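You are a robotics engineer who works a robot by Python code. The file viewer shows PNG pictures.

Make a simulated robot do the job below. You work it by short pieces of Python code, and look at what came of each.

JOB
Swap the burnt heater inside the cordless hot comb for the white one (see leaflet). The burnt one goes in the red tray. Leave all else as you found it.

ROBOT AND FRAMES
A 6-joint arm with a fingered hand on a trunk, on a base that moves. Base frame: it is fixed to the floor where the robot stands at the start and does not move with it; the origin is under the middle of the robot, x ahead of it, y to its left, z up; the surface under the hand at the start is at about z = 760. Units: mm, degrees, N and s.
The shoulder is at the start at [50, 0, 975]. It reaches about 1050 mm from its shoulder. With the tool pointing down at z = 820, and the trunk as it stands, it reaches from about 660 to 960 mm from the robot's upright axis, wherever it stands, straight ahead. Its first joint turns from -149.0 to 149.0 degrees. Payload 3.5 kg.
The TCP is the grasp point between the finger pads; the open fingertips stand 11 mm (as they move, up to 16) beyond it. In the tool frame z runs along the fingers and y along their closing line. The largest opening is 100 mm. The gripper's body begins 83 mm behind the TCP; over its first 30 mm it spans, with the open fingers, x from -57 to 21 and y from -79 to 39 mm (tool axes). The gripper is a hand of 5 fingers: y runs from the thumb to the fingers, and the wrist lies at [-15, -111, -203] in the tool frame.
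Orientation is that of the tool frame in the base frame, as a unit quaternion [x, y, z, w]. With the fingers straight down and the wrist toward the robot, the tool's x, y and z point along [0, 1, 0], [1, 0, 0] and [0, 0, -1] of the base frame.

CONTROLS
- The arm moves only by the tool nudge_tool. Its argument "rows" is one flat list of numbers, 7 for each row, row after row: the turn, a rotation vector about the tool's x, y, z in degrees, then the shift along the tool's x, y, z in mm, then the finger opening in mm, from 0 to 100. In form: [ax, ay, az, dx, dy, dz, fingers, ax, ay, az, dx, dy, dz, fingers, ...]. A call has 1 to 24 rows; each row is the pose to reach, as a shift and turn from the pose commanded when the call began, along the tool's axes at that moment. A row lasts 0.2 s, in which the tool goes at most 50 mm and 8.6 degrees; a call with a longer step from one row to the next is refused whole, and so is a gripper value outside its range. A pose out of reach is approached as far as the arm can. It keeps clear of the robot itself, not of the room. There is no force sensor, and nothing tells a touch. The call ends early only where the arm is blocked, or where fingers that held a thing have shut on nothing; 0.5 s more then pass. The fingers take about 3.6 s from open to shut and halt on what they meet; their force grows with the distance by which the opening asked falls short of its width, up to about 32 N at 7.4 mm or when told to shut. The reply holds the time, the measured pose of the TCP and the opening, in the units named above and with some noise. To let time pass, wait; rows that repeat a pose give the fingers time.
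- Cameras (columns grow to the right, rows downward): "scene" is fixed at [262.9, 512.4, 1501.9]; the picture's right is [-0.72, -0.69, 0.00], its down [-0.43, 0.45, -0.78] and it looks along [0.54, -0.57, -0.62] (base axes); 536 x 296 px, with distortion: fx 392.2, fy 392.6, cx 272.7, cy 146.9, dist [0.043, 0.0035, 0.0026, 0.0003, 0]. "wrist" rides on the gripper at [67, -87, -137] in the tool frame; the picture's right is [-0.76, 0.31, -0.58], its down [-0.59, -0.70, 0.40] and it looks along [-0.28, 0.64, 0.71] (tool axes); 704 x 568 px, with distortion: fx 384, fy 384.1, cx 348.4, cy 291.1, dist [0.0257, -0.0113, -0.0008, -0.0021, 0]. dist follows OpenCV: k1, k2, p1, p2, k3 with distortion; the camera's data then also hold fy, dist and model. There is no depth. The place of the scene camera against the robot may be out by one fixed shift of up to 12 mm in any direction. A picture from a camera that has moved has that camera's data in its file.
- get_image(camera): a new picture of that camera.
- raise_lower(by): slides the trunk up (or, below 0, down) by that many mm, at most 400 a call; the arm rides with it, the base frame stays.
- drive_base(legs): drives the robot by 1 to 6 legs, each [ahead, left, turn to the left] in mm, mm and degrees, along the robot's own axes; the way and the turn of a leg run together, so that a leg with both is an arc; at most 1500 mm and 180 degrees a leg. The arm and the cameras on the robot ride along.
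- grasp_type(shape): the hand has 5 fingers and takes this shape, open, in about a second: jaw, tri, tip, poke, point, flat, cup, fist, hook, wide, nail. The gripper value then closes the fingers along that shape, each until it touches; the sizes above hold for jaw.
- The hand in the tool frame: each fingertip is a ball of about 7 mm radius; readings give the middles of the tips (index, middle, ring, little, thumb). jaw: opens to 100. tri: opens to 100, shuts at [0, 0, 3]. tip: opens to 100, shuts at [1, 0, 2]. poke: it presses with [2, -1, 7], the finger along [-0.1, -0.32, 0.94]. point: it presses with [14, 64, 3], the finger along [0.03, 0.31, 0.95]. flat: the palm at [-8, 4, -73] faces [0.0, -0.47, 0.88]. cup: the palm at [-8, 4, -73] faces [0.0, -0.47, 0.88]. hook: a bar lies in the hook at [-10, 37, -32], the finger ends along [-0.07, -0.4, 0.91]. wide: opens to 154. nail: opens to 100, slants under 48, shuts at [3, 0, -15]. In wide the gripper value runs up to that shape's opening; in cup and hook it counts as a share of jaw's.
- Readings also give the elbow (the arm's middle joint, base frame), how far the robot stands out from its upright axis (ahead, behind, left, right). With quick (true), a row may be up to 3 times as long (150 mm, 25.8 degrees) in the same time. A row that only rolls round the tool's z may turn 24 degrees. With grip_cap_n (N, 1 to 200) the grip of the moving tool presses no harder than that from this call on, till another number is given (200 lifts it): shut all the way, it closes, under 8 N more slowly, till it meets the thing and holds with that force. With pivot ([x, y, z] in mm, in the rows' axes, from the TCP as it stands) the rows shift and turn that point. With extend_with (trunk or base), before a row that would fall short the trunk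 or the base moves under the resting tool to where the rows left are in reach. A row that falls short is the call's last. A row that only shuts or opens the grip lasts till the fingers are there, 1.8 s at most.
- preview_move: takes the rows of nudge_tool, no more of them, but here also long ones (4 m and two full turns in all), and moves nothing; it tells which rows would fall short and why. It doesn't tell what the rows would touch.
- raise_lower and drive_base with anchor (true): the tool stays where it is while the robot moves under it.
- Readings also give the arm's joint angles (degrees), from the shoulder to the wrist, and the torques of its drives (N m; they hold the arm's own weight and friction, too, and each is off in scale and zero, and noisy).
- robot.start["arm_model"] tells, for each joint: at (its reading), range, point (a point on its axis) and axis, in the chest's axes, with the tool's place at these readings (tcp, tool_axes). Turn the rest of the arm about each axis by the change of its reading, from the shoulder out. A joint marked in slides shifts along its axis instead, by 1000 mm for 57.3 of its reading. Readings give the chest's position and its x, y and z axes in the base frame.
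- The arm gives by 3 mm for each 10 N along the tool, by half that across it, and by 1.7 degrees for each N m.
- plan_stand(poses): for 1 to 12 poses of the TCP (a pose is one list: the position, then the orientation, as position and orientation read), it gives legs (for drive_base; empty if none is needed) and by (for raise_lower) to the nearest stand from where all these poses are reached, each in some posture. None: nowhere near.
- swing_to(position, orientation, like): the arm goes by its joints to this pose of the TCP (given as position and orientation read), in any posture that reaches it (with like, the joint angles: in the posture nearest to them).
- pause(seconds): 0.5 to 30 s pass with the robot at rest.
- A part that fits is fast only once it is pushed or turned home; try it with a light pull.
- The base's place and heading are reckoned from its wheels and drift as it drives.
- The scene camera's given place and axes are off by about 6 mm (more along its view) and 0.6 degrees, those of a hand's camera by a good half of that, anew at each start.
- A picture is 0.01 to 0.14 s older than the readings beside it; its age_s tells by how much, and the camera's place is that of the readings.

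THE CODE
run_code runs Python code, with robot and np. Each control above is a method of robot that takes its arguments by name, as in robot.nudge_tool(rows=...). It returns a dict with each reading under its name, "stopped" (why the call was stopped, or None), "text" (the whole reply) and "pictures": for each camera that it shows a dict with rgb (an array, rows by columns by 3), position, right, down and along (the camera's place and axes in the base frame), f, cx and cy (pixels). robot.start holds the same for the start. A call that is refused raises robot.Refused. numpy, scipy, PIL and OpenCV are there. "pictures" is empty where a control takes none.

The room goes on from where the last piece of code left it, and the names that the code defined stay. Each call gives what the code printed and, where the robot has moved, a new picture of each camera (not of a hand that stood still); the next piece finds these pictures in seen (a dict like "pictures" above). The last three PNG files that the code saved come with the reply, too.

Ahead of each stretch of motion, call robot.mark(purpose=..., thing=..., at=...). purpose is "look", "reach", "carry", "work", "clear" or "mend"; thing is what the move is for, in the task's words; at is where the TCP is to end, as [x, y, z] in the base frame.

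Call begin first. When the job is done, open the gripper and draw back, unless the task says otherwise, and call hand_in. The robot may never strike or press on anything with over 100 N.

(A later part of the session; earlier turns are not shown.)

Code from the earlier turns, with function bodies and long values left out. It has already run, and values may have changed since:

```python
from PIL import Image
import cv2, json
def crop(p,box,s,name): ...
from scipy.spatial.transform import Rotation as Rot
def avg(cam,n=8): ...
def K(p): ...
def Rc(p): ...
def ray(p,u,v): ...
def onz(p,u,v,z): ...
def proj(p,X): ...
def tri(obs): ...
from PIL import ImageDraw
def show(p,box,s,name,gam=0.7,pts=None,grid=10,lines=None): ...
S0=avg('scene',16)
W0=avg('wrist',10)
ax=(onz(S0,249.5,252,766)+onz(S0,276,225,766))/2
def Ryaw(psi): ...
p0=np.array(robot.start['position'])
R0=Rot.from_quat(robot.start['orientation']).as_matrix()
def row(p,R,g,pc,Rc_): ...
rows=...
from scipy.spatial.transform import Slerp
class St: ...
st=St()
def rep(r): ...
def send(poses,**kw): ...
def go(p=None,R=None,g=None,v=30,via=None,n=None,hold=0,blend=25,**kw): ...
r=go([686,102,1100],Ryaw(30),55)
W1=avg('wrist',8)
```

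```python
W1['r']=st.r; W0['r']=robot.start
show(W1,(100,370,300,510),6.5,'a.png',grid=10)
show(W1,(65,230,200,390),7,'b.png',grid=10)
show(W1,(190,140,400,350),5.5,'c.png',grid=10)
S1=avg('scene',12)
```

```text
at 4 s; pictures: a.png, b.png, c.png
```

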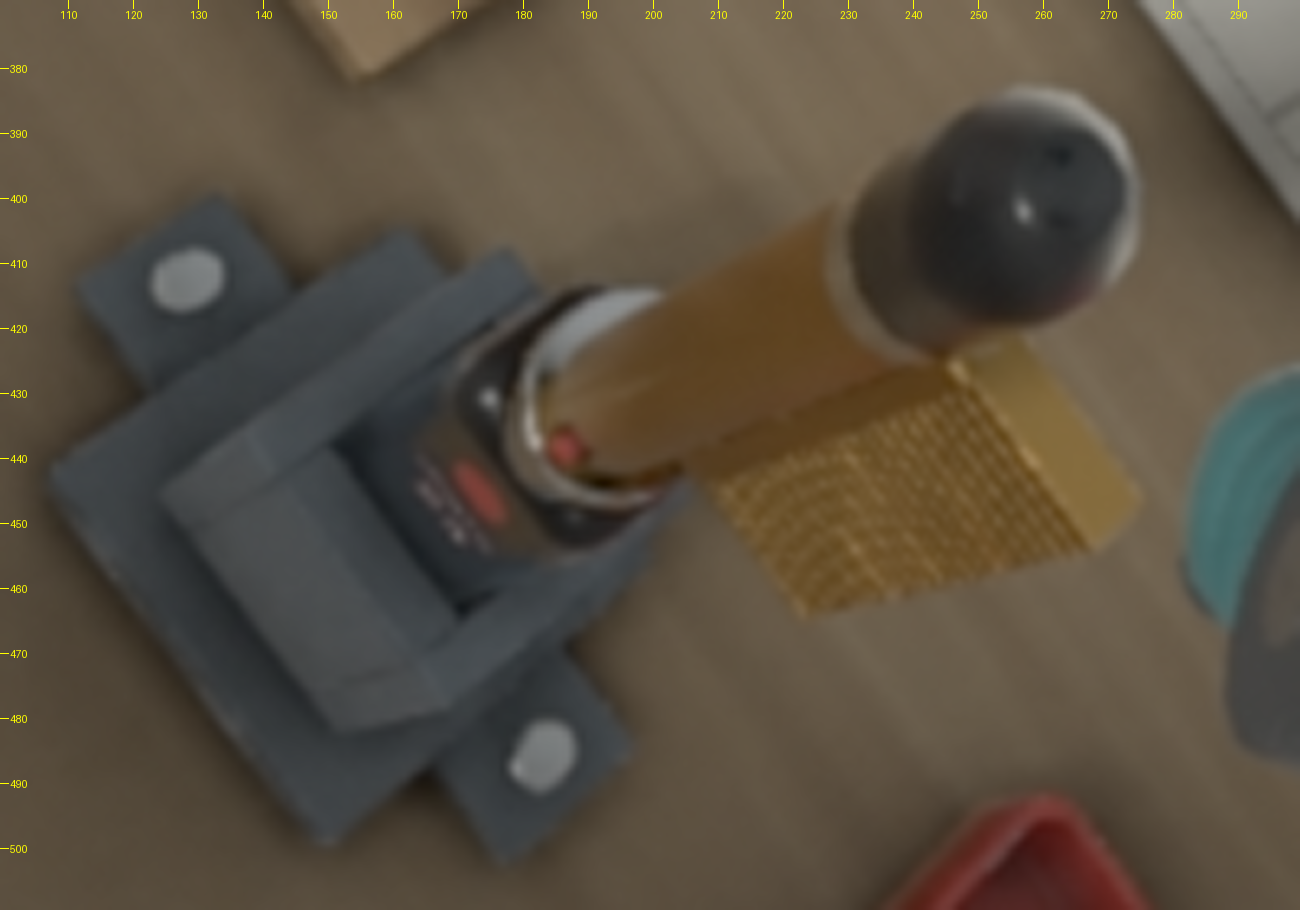

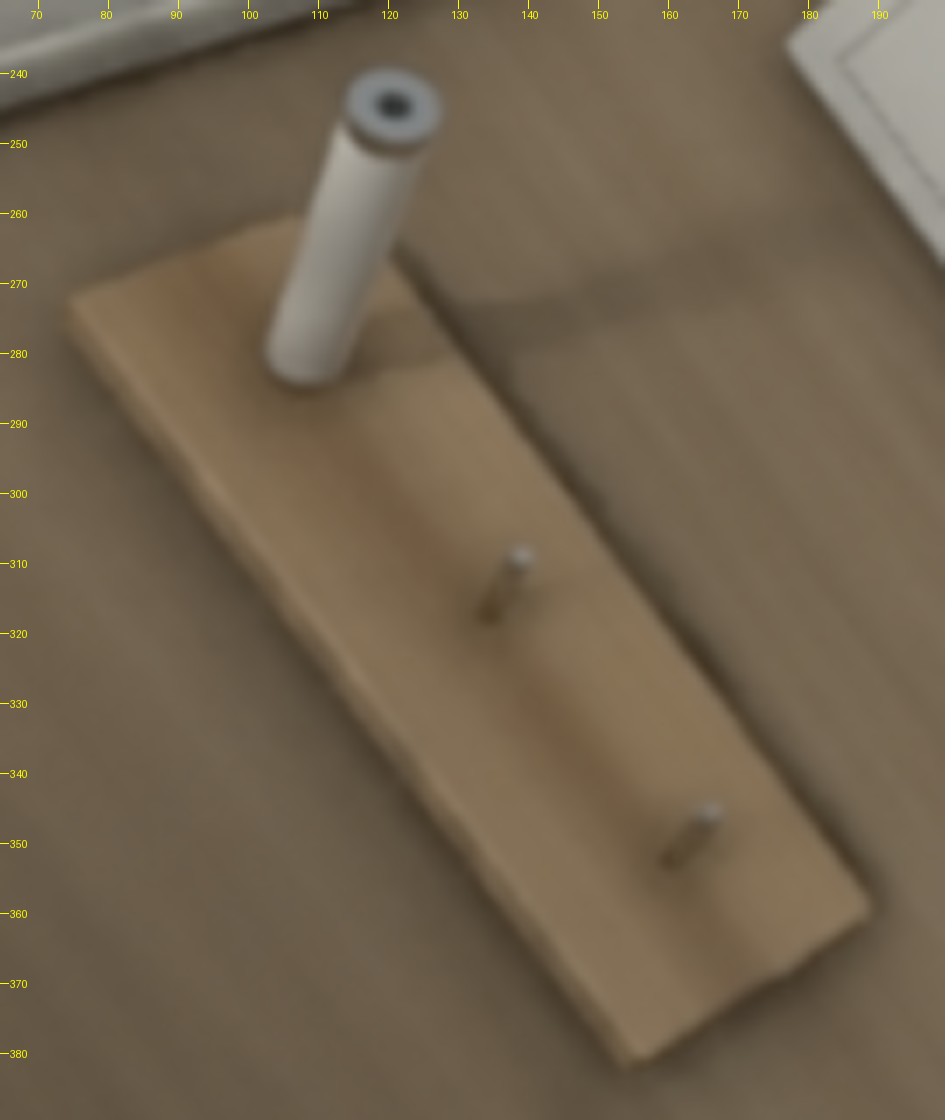

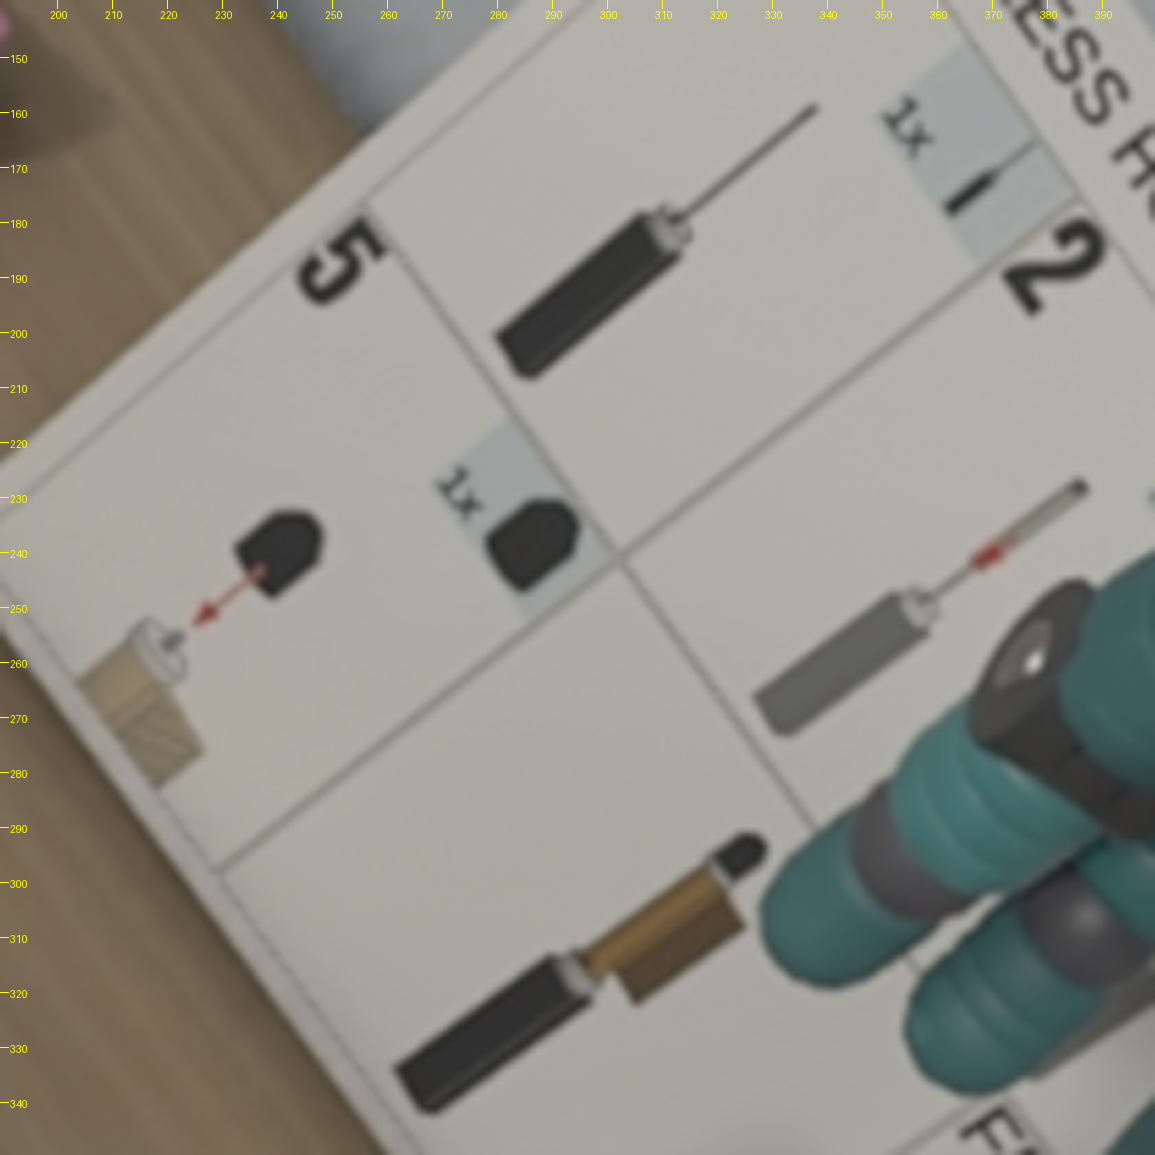

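```python
F={'boltL':[(S0,249.6,252.0),(W1,128.3,412.5)],
'boltR':[(W0,14.3,450.3),(W1,183.2,485.6)],
'heatTop':[(S0,181.0,255.8),(W1,120.5,244.7)],
'pin2b':[(S0,204,265.2),(W1,134.3,317.3)],
'pin3b':[(S0,219,250),(W1,160,352.2)],
'pin2t':[(S0,202.2,257.3),(W1,138.8,309)],
'pin3t':[(S0,218,243),(W1,165.8,345.7)],
'dome':[(S0,260.8,154.3),(W1,257.2,401.2)],
'rackA':[(S0,171.2,285),(W1,74,272.5)],
'rackB':[(S0,233.2,246.8),(W1,155,381.5)],
'tray':[(S0,289.5,179.5),(W1,260,492),(W0,116,416.5)],
}
for k,v in F.items(): print(k,*tri(v))
for z in [1015,1020,1025]: print(onz(W1,257.2,401.2,z))
print(onz(W1,128.3,412.5,768),onz(W1,183.2,485.6,768))
tips=np.array(st.r['fingertips']); T=st.pm+tips@st.Rm.T
print(proj(W1,T)); print(proj(S1,T))
show(S1,(220,90,310,170),10,'a.png',pts=proj(S1,T))
show(W1,(260,270,420,490),5,'b.png',pts=proj(W1,T))
```

```text
boltL [674.29 152.66 772.11] [array([1. , 0.3]), array([ 1.5, -2.2])]
boltR [686.74  57.64 767.8 ] [array([-0. ,  0.3]), array([ 0.1, -0.3])]
heatTop [714.62 294.07 859.93] [array([1. , 0.6]), array([ 1.9, -1.7])]
pin2b [720.63 244.99 773.49] [array([0.7, 0.4]), array([ 1.2, -1.3])]
pin3b [727.45 196.98 773.02] [array([0.9, 0.4]), array([ 1.3, -1.6])]
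pin2t [721.04 245.1  800.17] [array([1.1, 0.6]), array([ 1.8, -1.9])]
pin3t [728.03 196.9  796.95] [array([0.8, 0.4]), array([ 1.3, -1.5])]
dome [ 681.57  104.94 1021.26] [array([0.7, 0.4]), array([ 1.6, -2.2])]
rackA [701.25 318.32 791.59] [array([9.5, 4.1]), array([ 13.9, -15.2])]
rackB [709.27 169.6  774.44] [array([1.2, 0.5]), array([ 1.8, -2.4])]
tray [716.58   8.07 866.87] [array([-8.4,  0.3]), array([10.5, 15.7]), array([-15.3,  14.7])]
[ 683.05  104.   1015.  ]
[ 680.67  104.28 1020.  ]
[ 678.3   104.55 1025.  ]
[673.06 151.67 768.  ] [686.47  57.5  768.  ]
[[347.89 301.64]
 [376.11 321.32]
 [449.39 412.84]
 [483.4  418.46]
 [310.56 443.51]]
[[240.98 121.02]
 [243.76 115.08]
 [273.03  93.24]
 [273.55  87.05]
 [279.58 123.22]]
at 4 s; pictures: a.png, b.png
```

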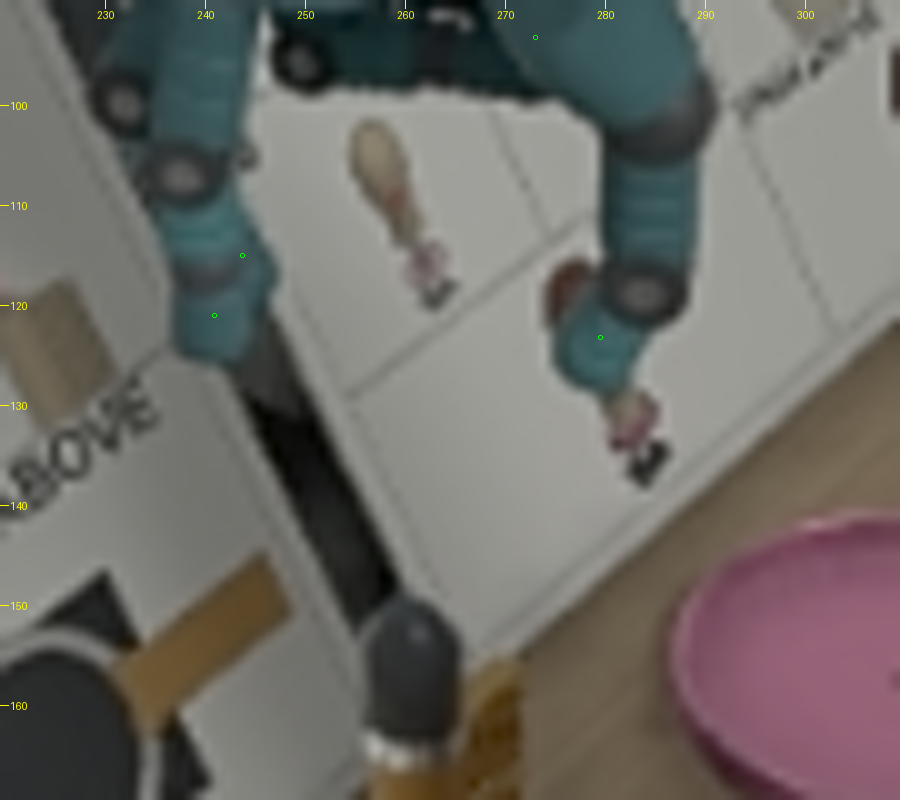

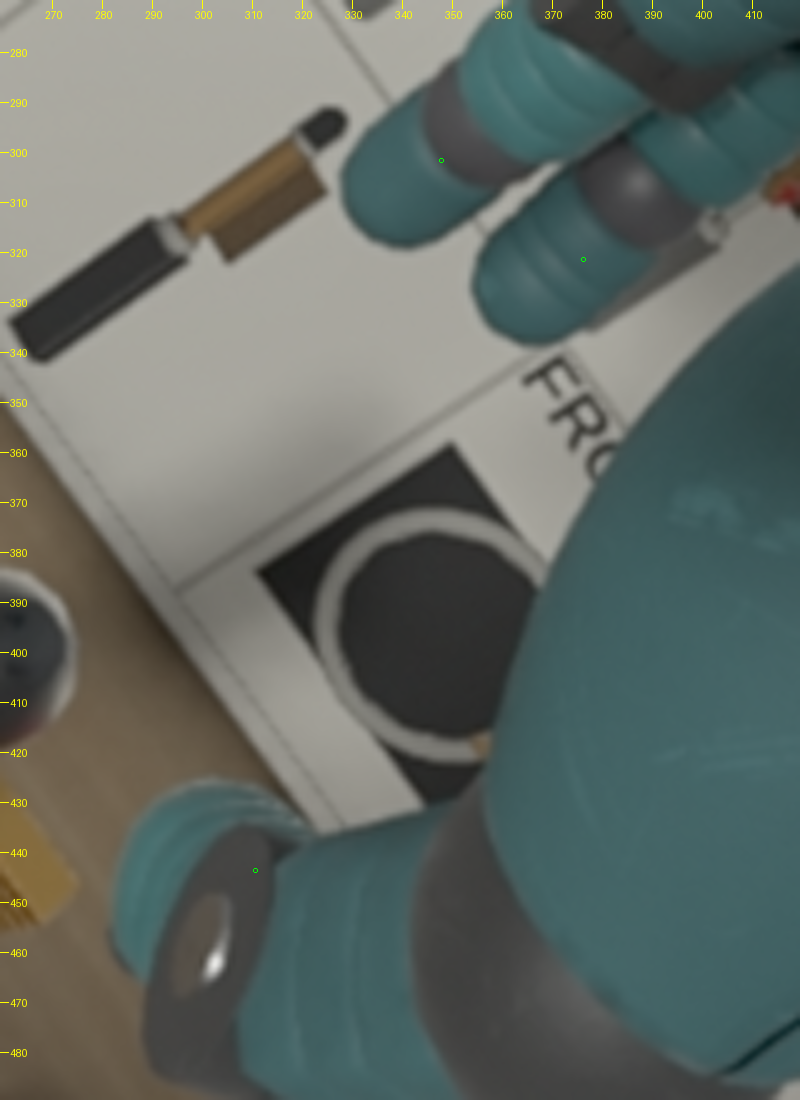

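```python
from scipy.optimize import least_squares
from scipy import ndimage as ndi
TL=tri([(S0,67.3,148.3),(W1,352,80)])[0]; BL=tri([(S0,144.3,266.3),(W1,176.7,236)])[0]; TR=tri([(S0,213.3,68.8),(W0,369,186.5)])[0]
print(TL,BL,TR)
# nominal camera in tool frame
for W in (W0,W1):
    r=W['r']; Rm=Rot.from_quat(r['orientation']).as_matrix()
    print(r['orientation'],Rm.T@(W['position']-r['position']),'\n',np.round(Rm.T@Rc(W),4).tolist())
def gray(p): 
    if 'g' not in p: p['g']=p['rgbf'].mean(2).astype(np.float32)
    return p['g']
def ortho(p,O,e1,e2,w,h,res,img=None):
    a,b=np.meshgrid(np.arange(0,w,res),np.arange(0,h,res))
    X=O+a[...,None]*e1+b[...,None]*e2
    uv=proj(p,X.reshape(-1,3)).reshape(*a.shape,2).astype(np.float32)
    return cv2.remap(gray(p) if img is None else img,uv[...,0],uv[...,1],cv2.INTER_CUBIC,borderValue=0)
def proj(p,X):
    X=np.atleast_2d(np.array(X,float)); c=(X-p['position'])@Rc(p)
    x,y=c[:,0]/c[:,2],c[:,1]/c[:,2]; k1,k2,p1,p2,_=p['dist']; r2=x*x+y*y; f=1+k1*r2+k2*r2*r2
    return np.c_[p['f']*(x*f+2*p1*x*y+p2*(r2+2*x*x))+p['cx'],p['fy']*(y*f+p1*(r2+2*y*y)+2*p2*x*y)+p['cy']]
e1=(TR-TL)/np.linalg.norm(TR-TL); e2=BL-TL; e2-=e1*(e1@e2); e2/=np.linalg.norm(e2)
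ims=[ortho(p,TL-10*e1-10*e2,e1,e2,450,300,0.7) for p in (S0,W0,W1)]
Image.fromarray(np.clip(np.vstack(ims)*1.6,0,255).astype(np.uint8)).save('a.png')
```

```text
[ 962.93  352.67 1023.33] [815.67 332.91 767.42] [1023.58  -58.62 1021.51]
[0.707, 0.707, -0.001, -0.001] [  66.8   -88.59 -136.15] 
 [[-0.7566, -0.5891, -0.2836], [0.3048, -0.7016, 0.6442], [-0.5785, 0.401, 0.7104]]
[0.5, 0.866, 0.0, 0.002] [  66.76  -85.97 -135.5 ] 
 [[-0.7572, -0.589, -0.2823], [0.308, -0.703, 0.6409], [-0.5761, 0.3983, 0.7138]]
at 4 s; pictures: a.png
```

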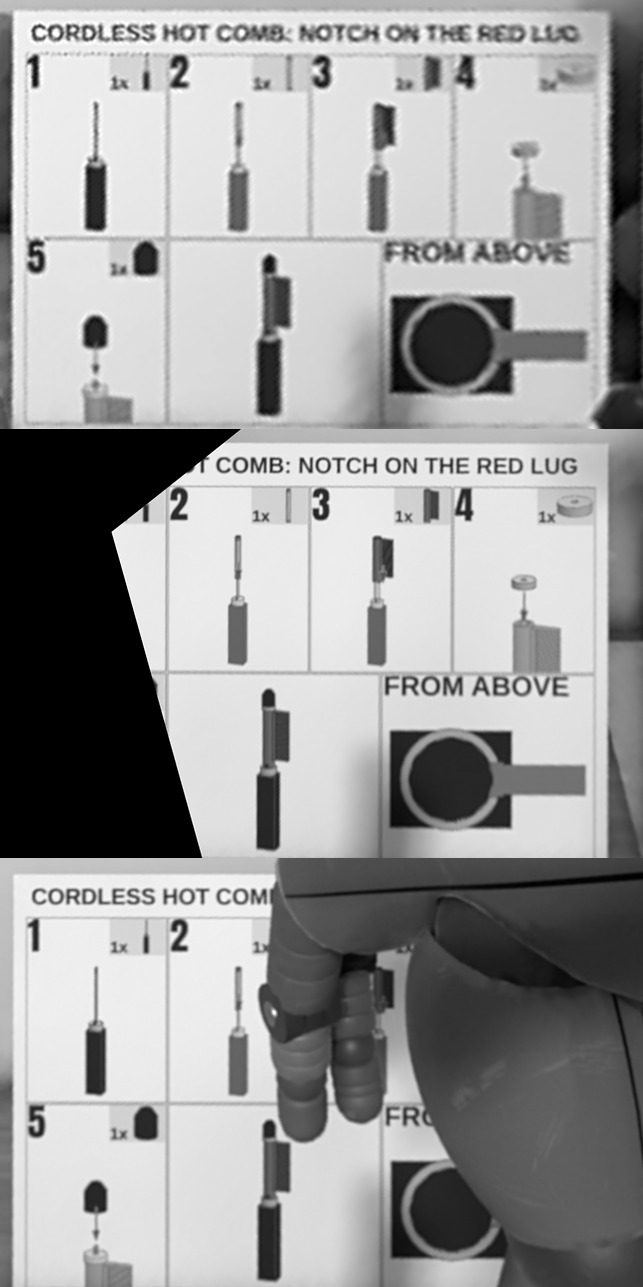

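```python
O_=TL-10*e1-10*e2
nL=np.cross(e1,e2)
# landmark: X (3D), n (normal), ref view, ref pixel
LM={}
def addlm(name,view,uv,X,n,half=14,plane=None):
    LM[name]=dict(X=np.array(X,float),n=np.array(n,float),ref=view,half=half,obs={view:np.array(uv,float)},plane=plane)
V={'S':S0,'W0':W0,'W1':W1}   # raw
C={k:dict(v) for k,v in V.items()}  # calibrated
for i,(a,b,ref) in enumerate([(36,75,'W1'),(60,38,'W1'),(120,38,'W1'),(180,38,'W1'),(240,38,'W1'),(178,76,'W1'),(130,83,'W1'),(95,170,'W1'),(95,232,'W1'),(36,262,'W1'),(140,266,'W1'),(95,340,'W1'),(100,405,'W1'),(238,170,'W1'),(238,232,'W1'),(268,350,'W1'),(268,412,'W1'),(167,245,'W1'),(238,130,'W1'),
   (320,76,'W0'),(463,76,'W0'),(300,38,'W0'),(400,38,'W0'),(500,38,'W0'),(560,38,'W0'),(425,78,'W0'),(380,120,'W0'),(378,232,'W0'),(523,155,'W0'),(420,258,'W0'),(550,258,'W0'),(398,308,'W0'),(398,392,'W0'),(505,392,'W0'),(580,350,'W0')]):
    X=O_+0.7*a*e1+0.7*b*e2; addlm('L%d'%i,ref,proj(C[ref],X)[0],X,nL,plane='L')
def patch(c,X,n,half,res):
    a=np.cross(n,[1,0.1,0]); a/=np.linalg.norm(a); b=np.cross(n,a)
    return ortho(c,X-half*a-half*b,a,b,2*half+res/2,2*half+res/2,res),a,b
def match(name,view,search=8,thr=0.9):
    L=LM[name]; cr=C[L['ref']]; c=C[view]; n=L['n']
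    d=ray(cr,*L['obs'][L['ref']]); X=cr['position']+d*((L['X']-cr['position'])@n)/(d@n)
    if (X-c['position'])@c['along']<30: return None
    uv=proj(c,X)[0]; H,Wd=c['rgb'].shape[:2]
    if not(8<uv[0]<Wd-8 and 8<uv[1]<H-8): return None
    res=L['half']/28; ns=int(round(search/res))
    T,a,b=patch(cr,X,n,L['half'],res); I,_,_=patch(c,X,n,L['half']+ns*res,res)
    s1=np.linalg.norm(X-cr['position'])/cr['f']/res; s2=np.linalg.norm(X-c['position'])/c['f']/res
    if s2>s1*1.05: T=cv2.GaussianBlur(T,(0,0),0.8*np.sqrt(s2**2-s1**2))
    if s1>s2*1.05: I=cv2.GaussianBlur(I,(0,0),0.8*np.sqrt(s1**2-s2**2))
    M=cv2.matchTemplate(I,T,cv2.TM_CCOEFF_NORMED); j,i=np.unravel_index(M.argmax(),M.shape)
    if M[j,i]<thr or i in(0,M.shape[1]-1) or j in(0,M.shape[0]-1): return None
    z=M[j-1:j+2,i-1:i+2].astype(float); g=np.array([z[1,2]-z[1,0],z[2,1]-z[0,1]])/2
    xy=(z[2,2]-z[2,0]-z[0,2]+z[0,0])/4
    Hh=np.array([[z[1,2]-2*z[1,1]+z[1,0],xy],[xy,z[2,1]-2*z[1,1]+z[0,1]]]); dd=np.clip(-np.linalg.solve(Hh,g),-1,1)
    return proj(c,X+a*res*(i+dd[0]-ns)+b*res*(j+dd[1]-ns))[0]
def matchall(view,**kw):
    k=0
    for nme,L in LM.items():
        if L['ref']==view or L['half'] is None: continue
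        uv=match(nme,view,**kw)
        if uv is not None: L['obs'][view]=uv; k+=1
        else: L['obs'].pop(view,None)
    return k
for v in C: print(v,matchall(v))
nm={id(S0):'S',id(W0):'W0',id(W1):'W1'}
for k in ['boltL','boltR','heatTop','pin2t','pin3t','dome']:
    LM[k]=dict(X=tri(F[k])[0],n=np.array([0,0,1.]),ref='W1',half=None,obs={nm[id(p)]:np.array([u,v]) for p,u,v in F[k]},plane=None)
LM['pink']=dict(X=np.array([786.,-196,771]),n=np.array([0,0,1.]),ref='W0',half=None,obs={'S':np.array([310.4,157.5]),'W0':np.array([279.7,467.6])},plane=None)
CT=np.array([67,-87,-137.]); RT=Ryaw(0).T@Rc(W0)
RT=Rot.from_matrix([Rot.from_quat(W['r']['orientation']).as_matrix().T@Rc(W) for W in (W0,W1)]).mean().as_matrix()
TIPW=[([9.3,34,4.6],[340.6,306.4]),([-9.1,34.3,3.7],[366.5,326.2])]
TIPS=[('W1',[9.3,34,4.6],[240.9,121.8]),('W1',[0.5,-36,3.8],[279.2,124.2])]
def setpose(c,p,R):
    c['position']=p; c['right'],c['down'],c['along']=R[:,0],R[:,1],R[:,2]; return c
def rv(x): return Rot.from_rotvec(np.radians(x)).as_matrix()
def orth(R): return Rot.from_matrix(R).as_matrix()
cal=np.zeros(6); DV={k:np.zeros(6) for k in V}
def toolof(v):  # tool pose implied by the camera's given place
    R=orth(Rc(V[v]))@RT.T; return V[v]['position']-R@CT,R
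def camof(v,cal,d):
    c={k:V[v][k] for k in ('f','fy','cx','cy','dist')}
    if v=='S': return setpose(c,V[v]['position']+d[:3],rv(d[3:])@orth(Rc(V[v])))
    p,R=toolof(v); p=p+d[:3]; R=rv(d[3:])@R; c['tp'],c['tR']=p,R
    return setpose(c,p+R@(CT+cal[:3]),R@rv(cal[3:])@RT)
def camtool(cal):
    return setpose({k:W0[k] for k in ('f','fy','cx','cy','dist')},CT+cal[:3],rv(cal[3:])@RT)
def BA(verbose=True,sp=0.6,sr=0.12):
    global cal,nL
    vs=list(V); ls=[k for k in LM if len(LM[k]['obs'])>=2]
    X0=np.array([LM[k]['X'] for k in ls]); isL=np.array([LM[k]['plane']=='L' for k in ls])
    cen=X0[isL].mean(0)
    x0=np.r_[cal,np.concatenate([DV[v] for v in vs]),0,0,0,X0.ravel()]; nv=6+6*len(vs)
    ob={v:([i for i,k in enumerate(ls) if v in LM[k]['obs']]) for v in vs}
    uv={v:np.array([LM[ls[i]]['obs'][v] for i in ob[v]]).reshape(-1,2) for v in vs}
    sg={v:np.array([0.15 if LM[ls[i]]['half'] else 0.35 for i in ob[v]])[:,None] for v in vs}
    def f(x):
        cl=x[:6]; X=x[nv+3:].reshape(-1,3); out=[cl[:3]/3,cl[3:]/0.35]; cs={}
        for j,v in enumerate(vs):
            d=x[6+6*j:12+6*j]; c=cs[v]=camof(v,cl,d)
            out+=[d[:3]/(8 if v=='S' else sp),d[3:]/(0.6 if v=='S' else sr)]
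            if ob[v]: out.append(((proj(c,X[ob[v]])-uv[v])/sg[v]).ravel())
        n=nL+x[nv]*e1+x[nv+1]*e2; out.append(((X[isL]-cen)@n-x[nv+2])/0.1)
        ct=camtool(cl)
        for t,q in TIPW: out.append((proj(ct,t)[0]-q)/0.8)
        for v,t,q in TIPS: out.append((proj(cs['S'],cs[v]['tp']+cs[v]['tR']@np.array(t))[0]-q)/0.5)
        return np.concatenate(out)
    s=least_squares(f,x0,loss='soft_l1',f_scale=2,x_scale='jac',max_nfev=30); x=s.x; cal=x[:6]
    X=x[nv+3:].reshape(-1,3)
    for i,k in enumerate(ls): LM[k]['X']=X[i]
    nL=nL+x[nv]*e1+x[nv+1]*e2; nL/=np.linalg.norm(nL)
    for j,v in enumerate(vs):
        DV[v]=x[6+6*j:12+6*j]; C[v].update(camof(v,cal,DV[v]))
        if verbose and ob[v]: print(v,DV[v],len(ob[v]),'rms %.2f'%np.sqrt(np.mean((proj(C[v],X[ob[v]])-uv[v])**2)))
    for k,L in LM.items():
        if L['plane']=='L':
            L['n']=nL
            if k not in ls:
                cr=C[L['ref']]; d=ray(cr,*L['obs'][L['ref']]); L['X']=cr['position']+d*((X[isL].mean(0)-cr['position'])@nL)/(d@nL)
    print('cal',cal)
BA()
for v in C: print(v,matchall(v))
BA()
for k in LM:
    if k[0]!='L': print(k,LM[k]['X'])
print([proj(camtool(cal),t)[0]-q for t,q in TIPW]); print(toolof('W0')[0],toolof('W1')[0],C['W1']['tp'])
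```

```text
S 33
W0 7
W1 2
S [-4.5   4.82  4.18 -0.11 -0.01  0.02] 39 rms 0.07
W0 [ 0.1   0.14 -0.19  0.01 -0.02  0.01] 25 rms 0.05
W1 [-0.08 -0.17  0.17 -0.02  0.01 -0.03] 25 rms 0.06
cal [-0.56  2.13 -2.51 -0.16 -0.17  0.08]
S 33
W0 7
W1 2
S [-4.5   4.8   4.17 -0.11 -0.02  0.02] 39 rms 0.07
W0 [ 0.11  0.15 -0.19  0.01 -0.02  0.01] 25 rms 0.05
W1 [-0.08 -0.17  0.16 -0.02  0.01 -0.03] 25 rms 0.06
cal [-0.53  2.14 -2.5  -0.16 -0.17  0.09]
boltL [677.99 151.71 766.39]
boltR [691.21  56.36 766.3 ]
heatTop [718.55 295.44 856.54]
pin2t [725.18 245.64 795.6 ]
pin3t [732.6  196.83 792.33]
dome [ 684.79  104.11 1020.4 ]
pink [ 791.93 -202.79  765.74]
[array([-0.78,  0.16]), array([ 1.4 , -0.29])]
[ 739.42  -54.11 1134.1 ] [ 687.    101.44 1099.16] [ 686.92  101.27 1099.32]
at 4 s; pictures: none, as the robot has not moved
```

```python
print(st.r['pictures'].keys())
for q in list(st.r['pictures'].values())+[seen['wrist'],W1]: print(q['position'],q['along'].tolist())
def cyl(c,p,r,z0,z1,tilt=(0,0)):
    t=np.linspace(0,2*np.pi,49); out=[]
    a=np.array([tilt[0],tilt[1],1.]); a/=np.linalg.norm(a); u=np.cross([0,1,0],a);u/=np.linalg.norm(u); w=np.cross(a,u)
    cs=[np.array([p[0],p[1],z0])+a*(z-z0) for z in (z0,z1)]
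    for q in cs: out.append(proj(c,q+r*(np.cos(t)[:,None]*u+np.sin(t)[:,None]*w)))
    d=cs[0]-c['position']; s=np.cross(d,a); s/=np.linalg.norm(s)
    for k in(-1,1): out.append(proj(c,[cs[0]+k*r*s,cs[1]+k*r*s]))
    return out
def side(c,p,z0,z1,name,w=25,res=0.08,gam=0.7,ret=False,step=5):
    # picture rectified on the upright plane through the axis p, facing the camera
    d=np.r_[np.array(p[:2])-c['position'][:2],0]; d/=np.linalg.norm(d); e=np.cross(d,[0,0,1.])
    O=np.array([p[0],p[1],z1])-w*e
    a=ortho(c,O,e,np.array([0,0,-1.]),2*w,z1-z0,res,img=c['rgbf'].astype(np.float32))
    im=Image.fromarray((255*(np.clip(a,0,255)/255)**gam).astype(np.uint8)); D=ImageDraw.Draw(im)
    for z in range(int(np.ceil(z0/step))*step,int(z1),step):
        y=(z1-z)/res; D.line([0,y,10,y],fill='yellow'); D.text((12,y-5),str(z),fill='yellow'); D.line([w/res-3,y,w/res+3,y],fill='lime'); D.line([w/res,y-3,w/res,y+3],fill='lime')
    for x in range(-int(w//5)*5,int(w)+1,5):
        X=(x+w)/res; D.line([X,0,X,10],fill='yellow'); D.text((X-5,12),str(x),fill='yellow')
    if ret: return im
    im.save(name)
def hcat(ims,name):
    W=sum(i.width for i in ims); H=max(i.height for i in ims); o=Image.new('RGB',(W,H)); x=0
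    for i in ims: o.paste(i,(x,0)); x+=i.width
    o.save(name)
AX=np.array([684.7,104.1])
hcat([side(C[v],AX,870,1050,None,w=35,res=0.15,ret=True) for v in('S','W1')],'a.png')
for k,uv in dict(pin2t=(134.3,317.3),pin3t=(160,352.2)).items():
    print([onz(C['W1'],*uv,z) for z in(766,768,770)])
```

```text
dict_keys([])
[ 578.   116.3 1236. ] [0.6987, 0.0745, -0.7115]
[ 578.   116.3 1236. ] [0.6986999999999999, 0.0745, -0.7115]
[array([726.27, 246.49, 766.  ]), array([725.65, 245.94, 768.  ]), array([725.03, 245.4 , 770.  ])]
[array([732.74, 197.2 , 766.  ]), array([732.09, 196.86, 768.  ]), array([731.44, 196.52, 770.  ])]
at 4 s; pictures: a.png
```

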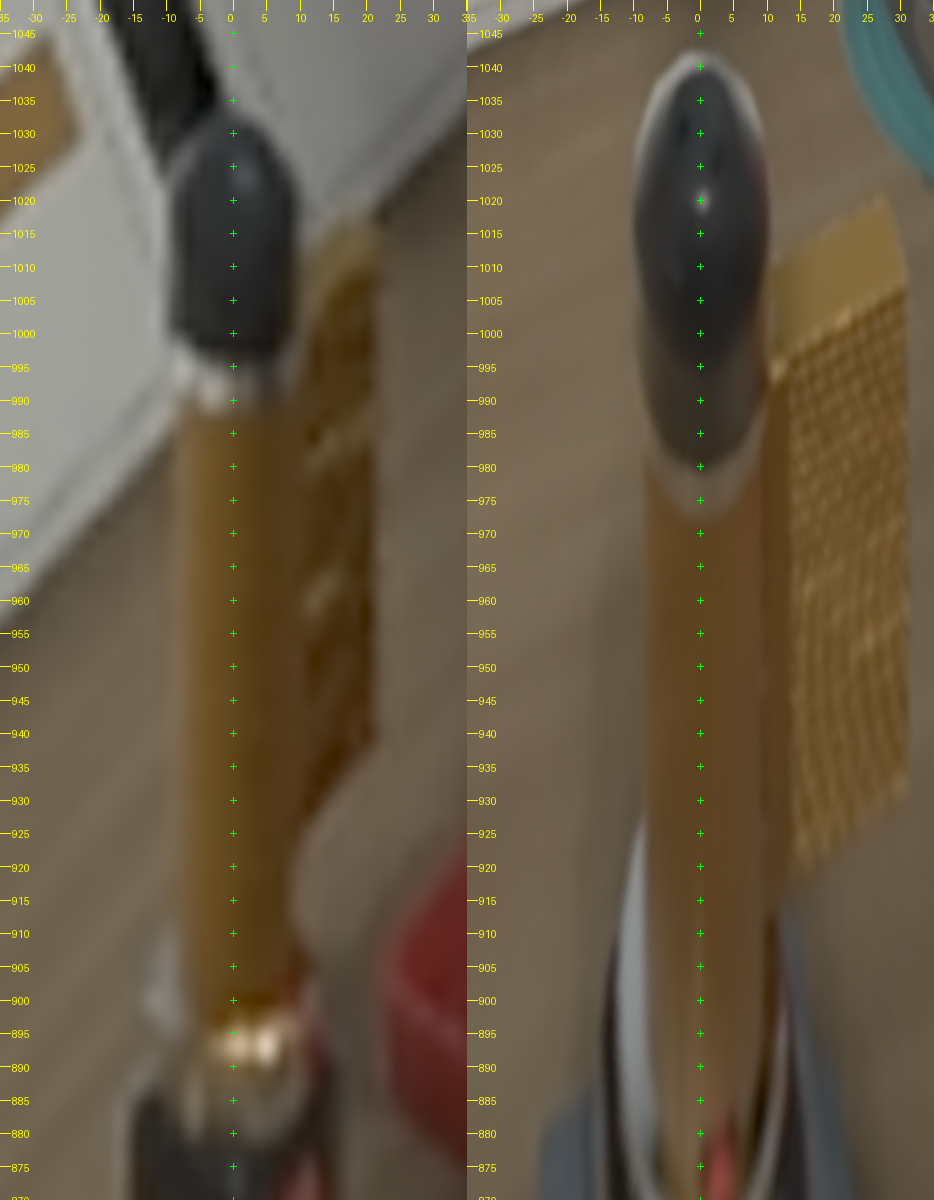

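```python
def snap(name,n=8,scene=True,loc=True):
    W=avg('wrist',n); W['r']=st.r; W['cmd']=(st.p.copy(),st.R.copy())
    V[name]=W; DV[name]=np.zeros(6); C[name]=dict(W); C[name].update(camof(name,cal,DV[name]))
    if scene:
        s=avg('scene',12); s.update(camof('S',cal,DV['S'])); SS[name]=s
    if loc: locate(name)
    return C[name]
def locate(name,sp=0.8,sr=0.15):
    for it in range(2):
        k=matchall(name,search=6 if it==0 else 3,thr=0.95)
        ks=[k for k,L in LM.items() if name in L['obs']]
        if not ks: print('no marks'); break
        X=np.array([LM[k]['X'] for k in ks]); uv=np.array([LM[k]['obs'][name] for k in ks])
        s=least_squares(lambda d:np.r_[d[:3]/sp,d[3:]/sr,(proj(camof(name,cal,d),X)-uv).ravel()/0.15],DV[name],loss='soft_l1',f_scale=2)
        DV[name]=s.x; C[name].update(camof(name,cal,s.x))
    c=C[name]
    print(name,len(ks),'marks rms %.2f'%(np.sqrt(np.mean((proj(c,X)-uv)**2)) if ks else -1),'dv',DV[name],'tool',c['tp'],'tool-cmd',c['tp']-c['cmd'][0],np.degrees(Rot.from_matrix(c['tR']@c['cmd'][1].T).as_rotvec()))
SS={'W1':S1}
r=go([683.9,104.4,1017.5],g=38,v=22)
c=snap('W2')
show(c,(240,280,420,460),6,'a.png',lines=cyl(c,AX,10,1003.5,1020)+cyl(c,AX,9,900,997))
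show(c,(140,280,420,500),4.5,'b.png')
```

```text
t 5.2 stopped None cmd [ 683.9  104.4 1017.5] meas [ 684.8  103.9 1016.5] d [ 0.9 -0.5 -1. ] drot [-0.11 -0.2  -0.  ] w 37.6
  tips [[9.0, 25.7, 3.5], [-9.2, 26.3, 3.7], [-24.5, -17.7, -41.4], [-33.0, -16.6, -49.1], [-0.3, -25.8, 2.9]] 
  q [-3.6, 114.1, 0.0, 6.8, 15.7, -80.4, -24.4] tq [1.76, 17.57, 1.9, 10.85, 0.01, 0.92, 0.09] chest [-0.2, 1.1, 974.2]
W2 18 marks rms 0.07 dv [-0.49 -0.25 -0.66 -0.    0.04  0.06] tool [ 684.3   103.54 1017.13] tool-cmd [ 0.4  -0.86 -0.37] [-0.2  -0.03 -0.05]
at 5 s; pictures: scene, wrist, a.png, b.png
```

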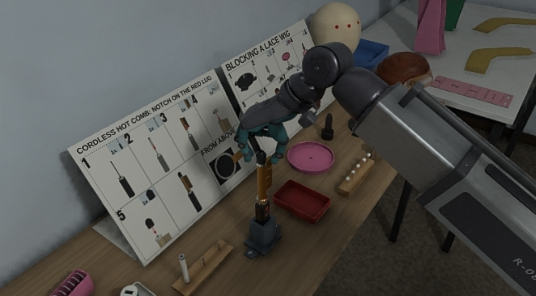

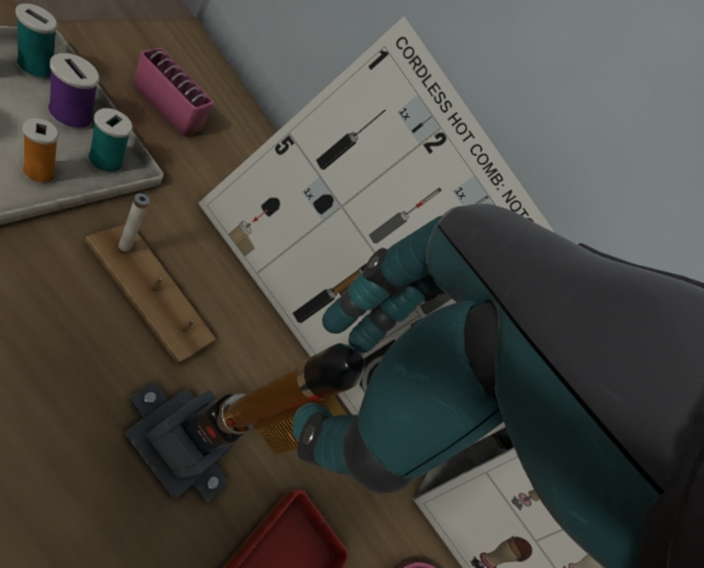

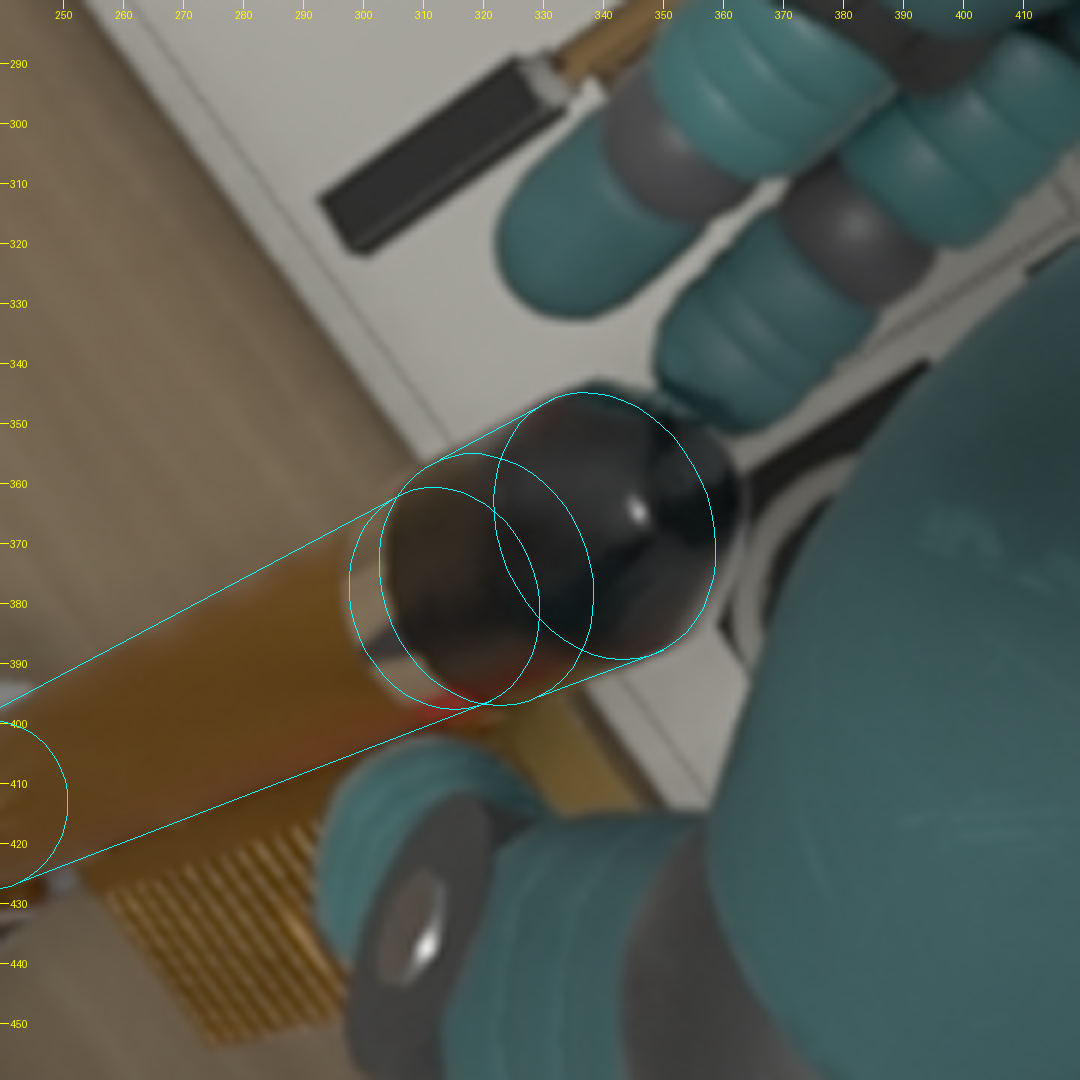

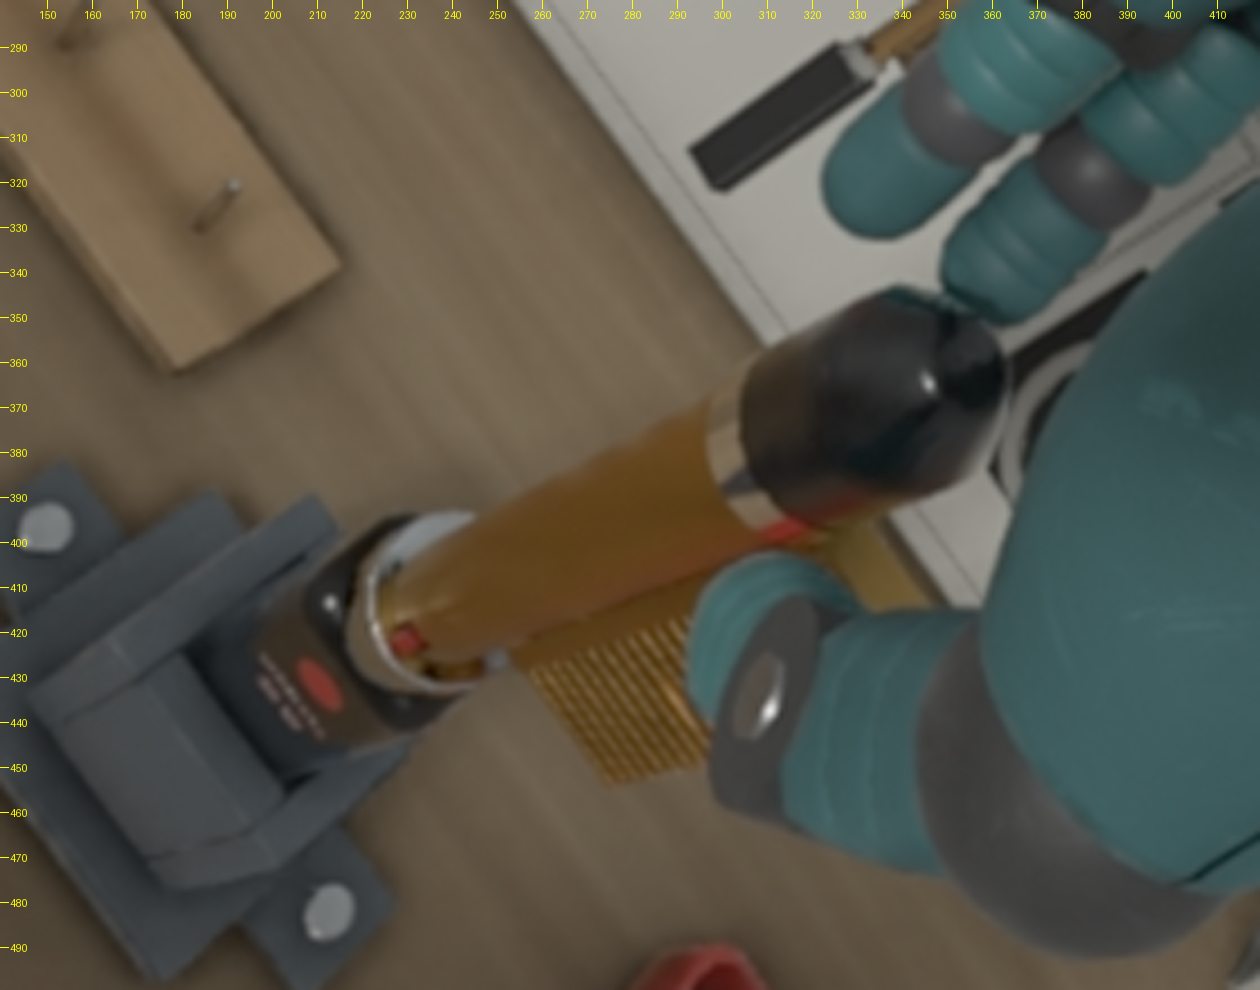

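```python
up=[0,0,1.]
c=C['W2']
for nme,uv,z,h in [('bL',(149.7,396.7),766.3,9),('bR',(212.7,482.2),766.3,9),('rkB',(178.5,362),768,9),('rkC',(215.3,338.7),768,9),('rkA',(85.5,237),768,9),('trayA',(298,491),782,10),('hbase',(125.5,433),768,8)]:
    addlm(nme,'W2',uv,onz(c,*uv,z),up,half=h)
for nme,uv,uv1 in [('sp1',(40,129),(34.5,185)),('sp2',(114,121),(99,172)),('sp3',(75,69),(65.5,127)),('sp4',(36,17),(32,82))]:
    X=tri([(c,*uv),(C['W1'],*uv1)])[0]; addlm(nme,'W2',uv,X,up,half=12); print(nme,X)
LM['pin3t']['obs']['W2']=np.array([191.3,320.6])
TIPW+= [([9.1,25.7,3.5],[335.3,319.7]),([-9.2,26.3,3.7],[362,338.4])]
for v in C: print(v,matchall(v,thr=0.93))
BA()
for k in LM:
    if k[0]!='L': print(k,LM[k]['X'],list(LM[k]['obs']))
hcat([side(C['W2'],AX,870,1050,None,w=35,res=0.15,ret=True),side(SS['W2'],AX,870,1050,None,w=45,res=0.15,ret=True)],'a.png')
show(c,(75,185,225,370),6,'b.png',pts=proj(c,[LM[k]['X'] for k in('heatTop','pin2t','pin3t')]))
```

```text
sp1 [685.29 390.23 826.12]
sp2 [747.32 399.62 824.79]
sp3 [740.1  461.39 821.98]
sp4 [732.39 522.56 820.03]
S 32
W0 7
W1 13
W2 18
S [-3.68  3.98  4.53 -0.02 -0.1  -0.04] 38 rms 0.08
W0 [ 0.09  0.36 -0.16  0.02 -0.01 -0.02] 22 rms 0.03
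W1 [ 0.21 -0.12  0.73 -0.04  0.03 -0.05] 38 rms 0.07
W2 [-0.28 -0.25 -0.54  0.02 -0.04  0.05] 30 rms 0.07
cal [-0.53  2.07 -2.83 -0.26 -0.13  0.16]
boltL [678.64 152.17 767.9 ] ['S', 'W1']
boltR [691.95  56.86 766.89] ['W0', 'W1']
heatTop [719.27 295.55 858.23] ['S', 'W1']
pin2t [725.89 245.89 797.26] ['S', 'W1']
pin3t [733.34 197.19 794.36] ['S', 'W1', 'W2']
dome [ 685.2   104.3  1021.45] ['S', 'W1']
pink [ 792.23 -202.17  766.56] ['S', 'W0']
bL [679.05 152.17 767.31] ['W2', 'S', 'W1']
bR [691.71  56.84 767.58] ['W2', 'W0', 'W1']
rkB [712.89 168.75 772.93] ['W2', 'W1']
rkC [756.68 174.94 770.92] ['W2', 'S', 'W1']
rkA [695.45 316.9  767.08] ['W2', 'W1']
trayA [749.28   3.29 785.41] ['W2', 'W1']
hbase [653.59 134.69 751.26] ['W2', 'W1']
sp1 [687.12 392.6  824.85] ['W2', 'W1']
sp2 [748.87 400.3  825.52] ['W2', 'W1']
sp3 [739.95 458.72 826.27] ['W2', 'W1']
sp4 [731.58 517.98 825.64] ['W2', 'W1']
at 5 s; pictures: a.png, b.png
```

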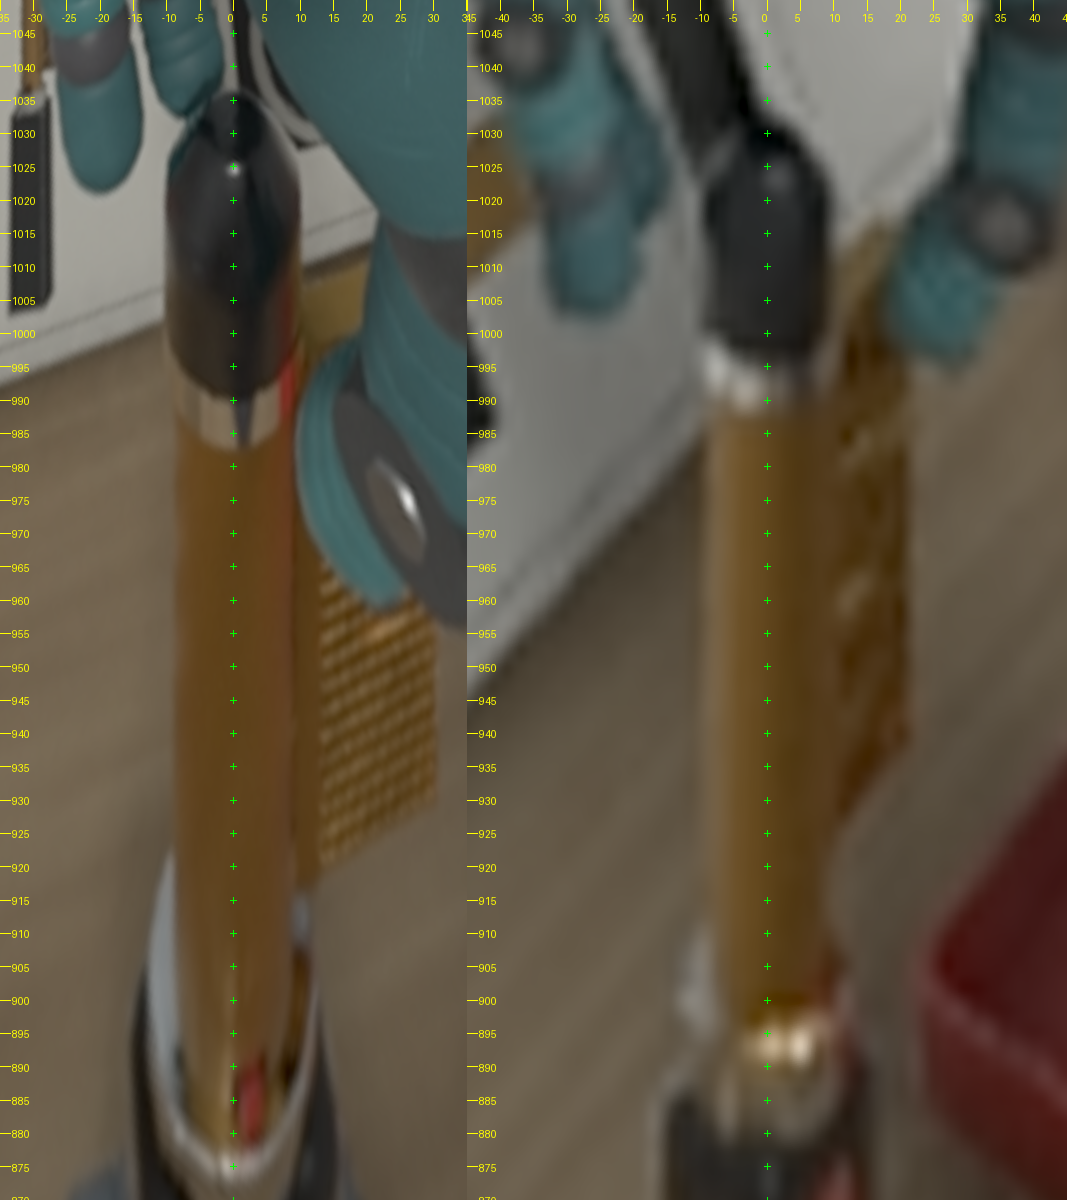

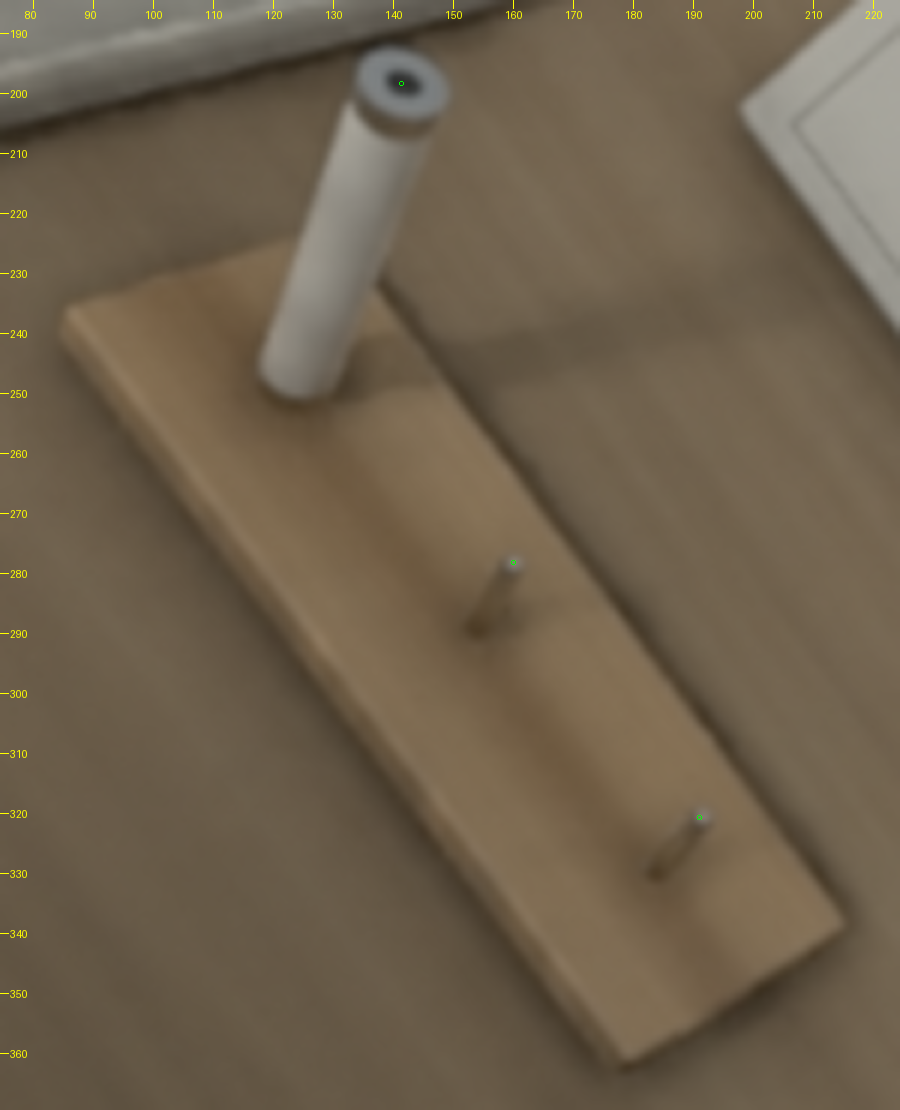

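```python
LM.pop('hbase'); 
LM['heatTop']['obs']['W2']=np.array([141.7,198.3]); LM['pin2t']['obs']['W2']=np.array([159.9,278.1])
r=go(g=0,hold=2,grip_cap_n=20)
c=snap('W3')
hcat([side(C['W3'],AX,950,1050,None,w=35,res=0.12,ret=True),side(SS['W3'],AX,950,1050,None,w=35,res=0.12,ret=True)],'a.png')
```

```text
t 7.5 stopped None cmd [ 683.9  104.4 1017.5] meas [ 685.   103.9 1016.1] d [ 1.1 -0.5 -1.4] drot [-0.11 -0.2  -0.  ] w 14.0
  tips [[9.0, 13.4, 4.4], [-9.3, 14.3, 3.2], [-22.4, -20.5, -50.5], [-30.7, -18.2, -59.7], [0.7, -12.1, 2.6]] 
  q [-3.6, 114.1, 0.0, 6.8, 15.7, -80.4, -24.4] tq [1.85, 17.94, 1.12, 11.89, 0.19, 1.11, 0.12] chest [-0.1, 1.1, 974.1]
W3 29 marks rms 0.07 dv [-0.2  -0.29 -0.4   0.01 -0.03  0.05] tool [ 684.82  103.52 1017.11] tool-cmd [ 0.92 -0.88 -0.39] [-0.18 -0.12 -0.05]
at 7 s; pictures: scene, wrist, a.png
```

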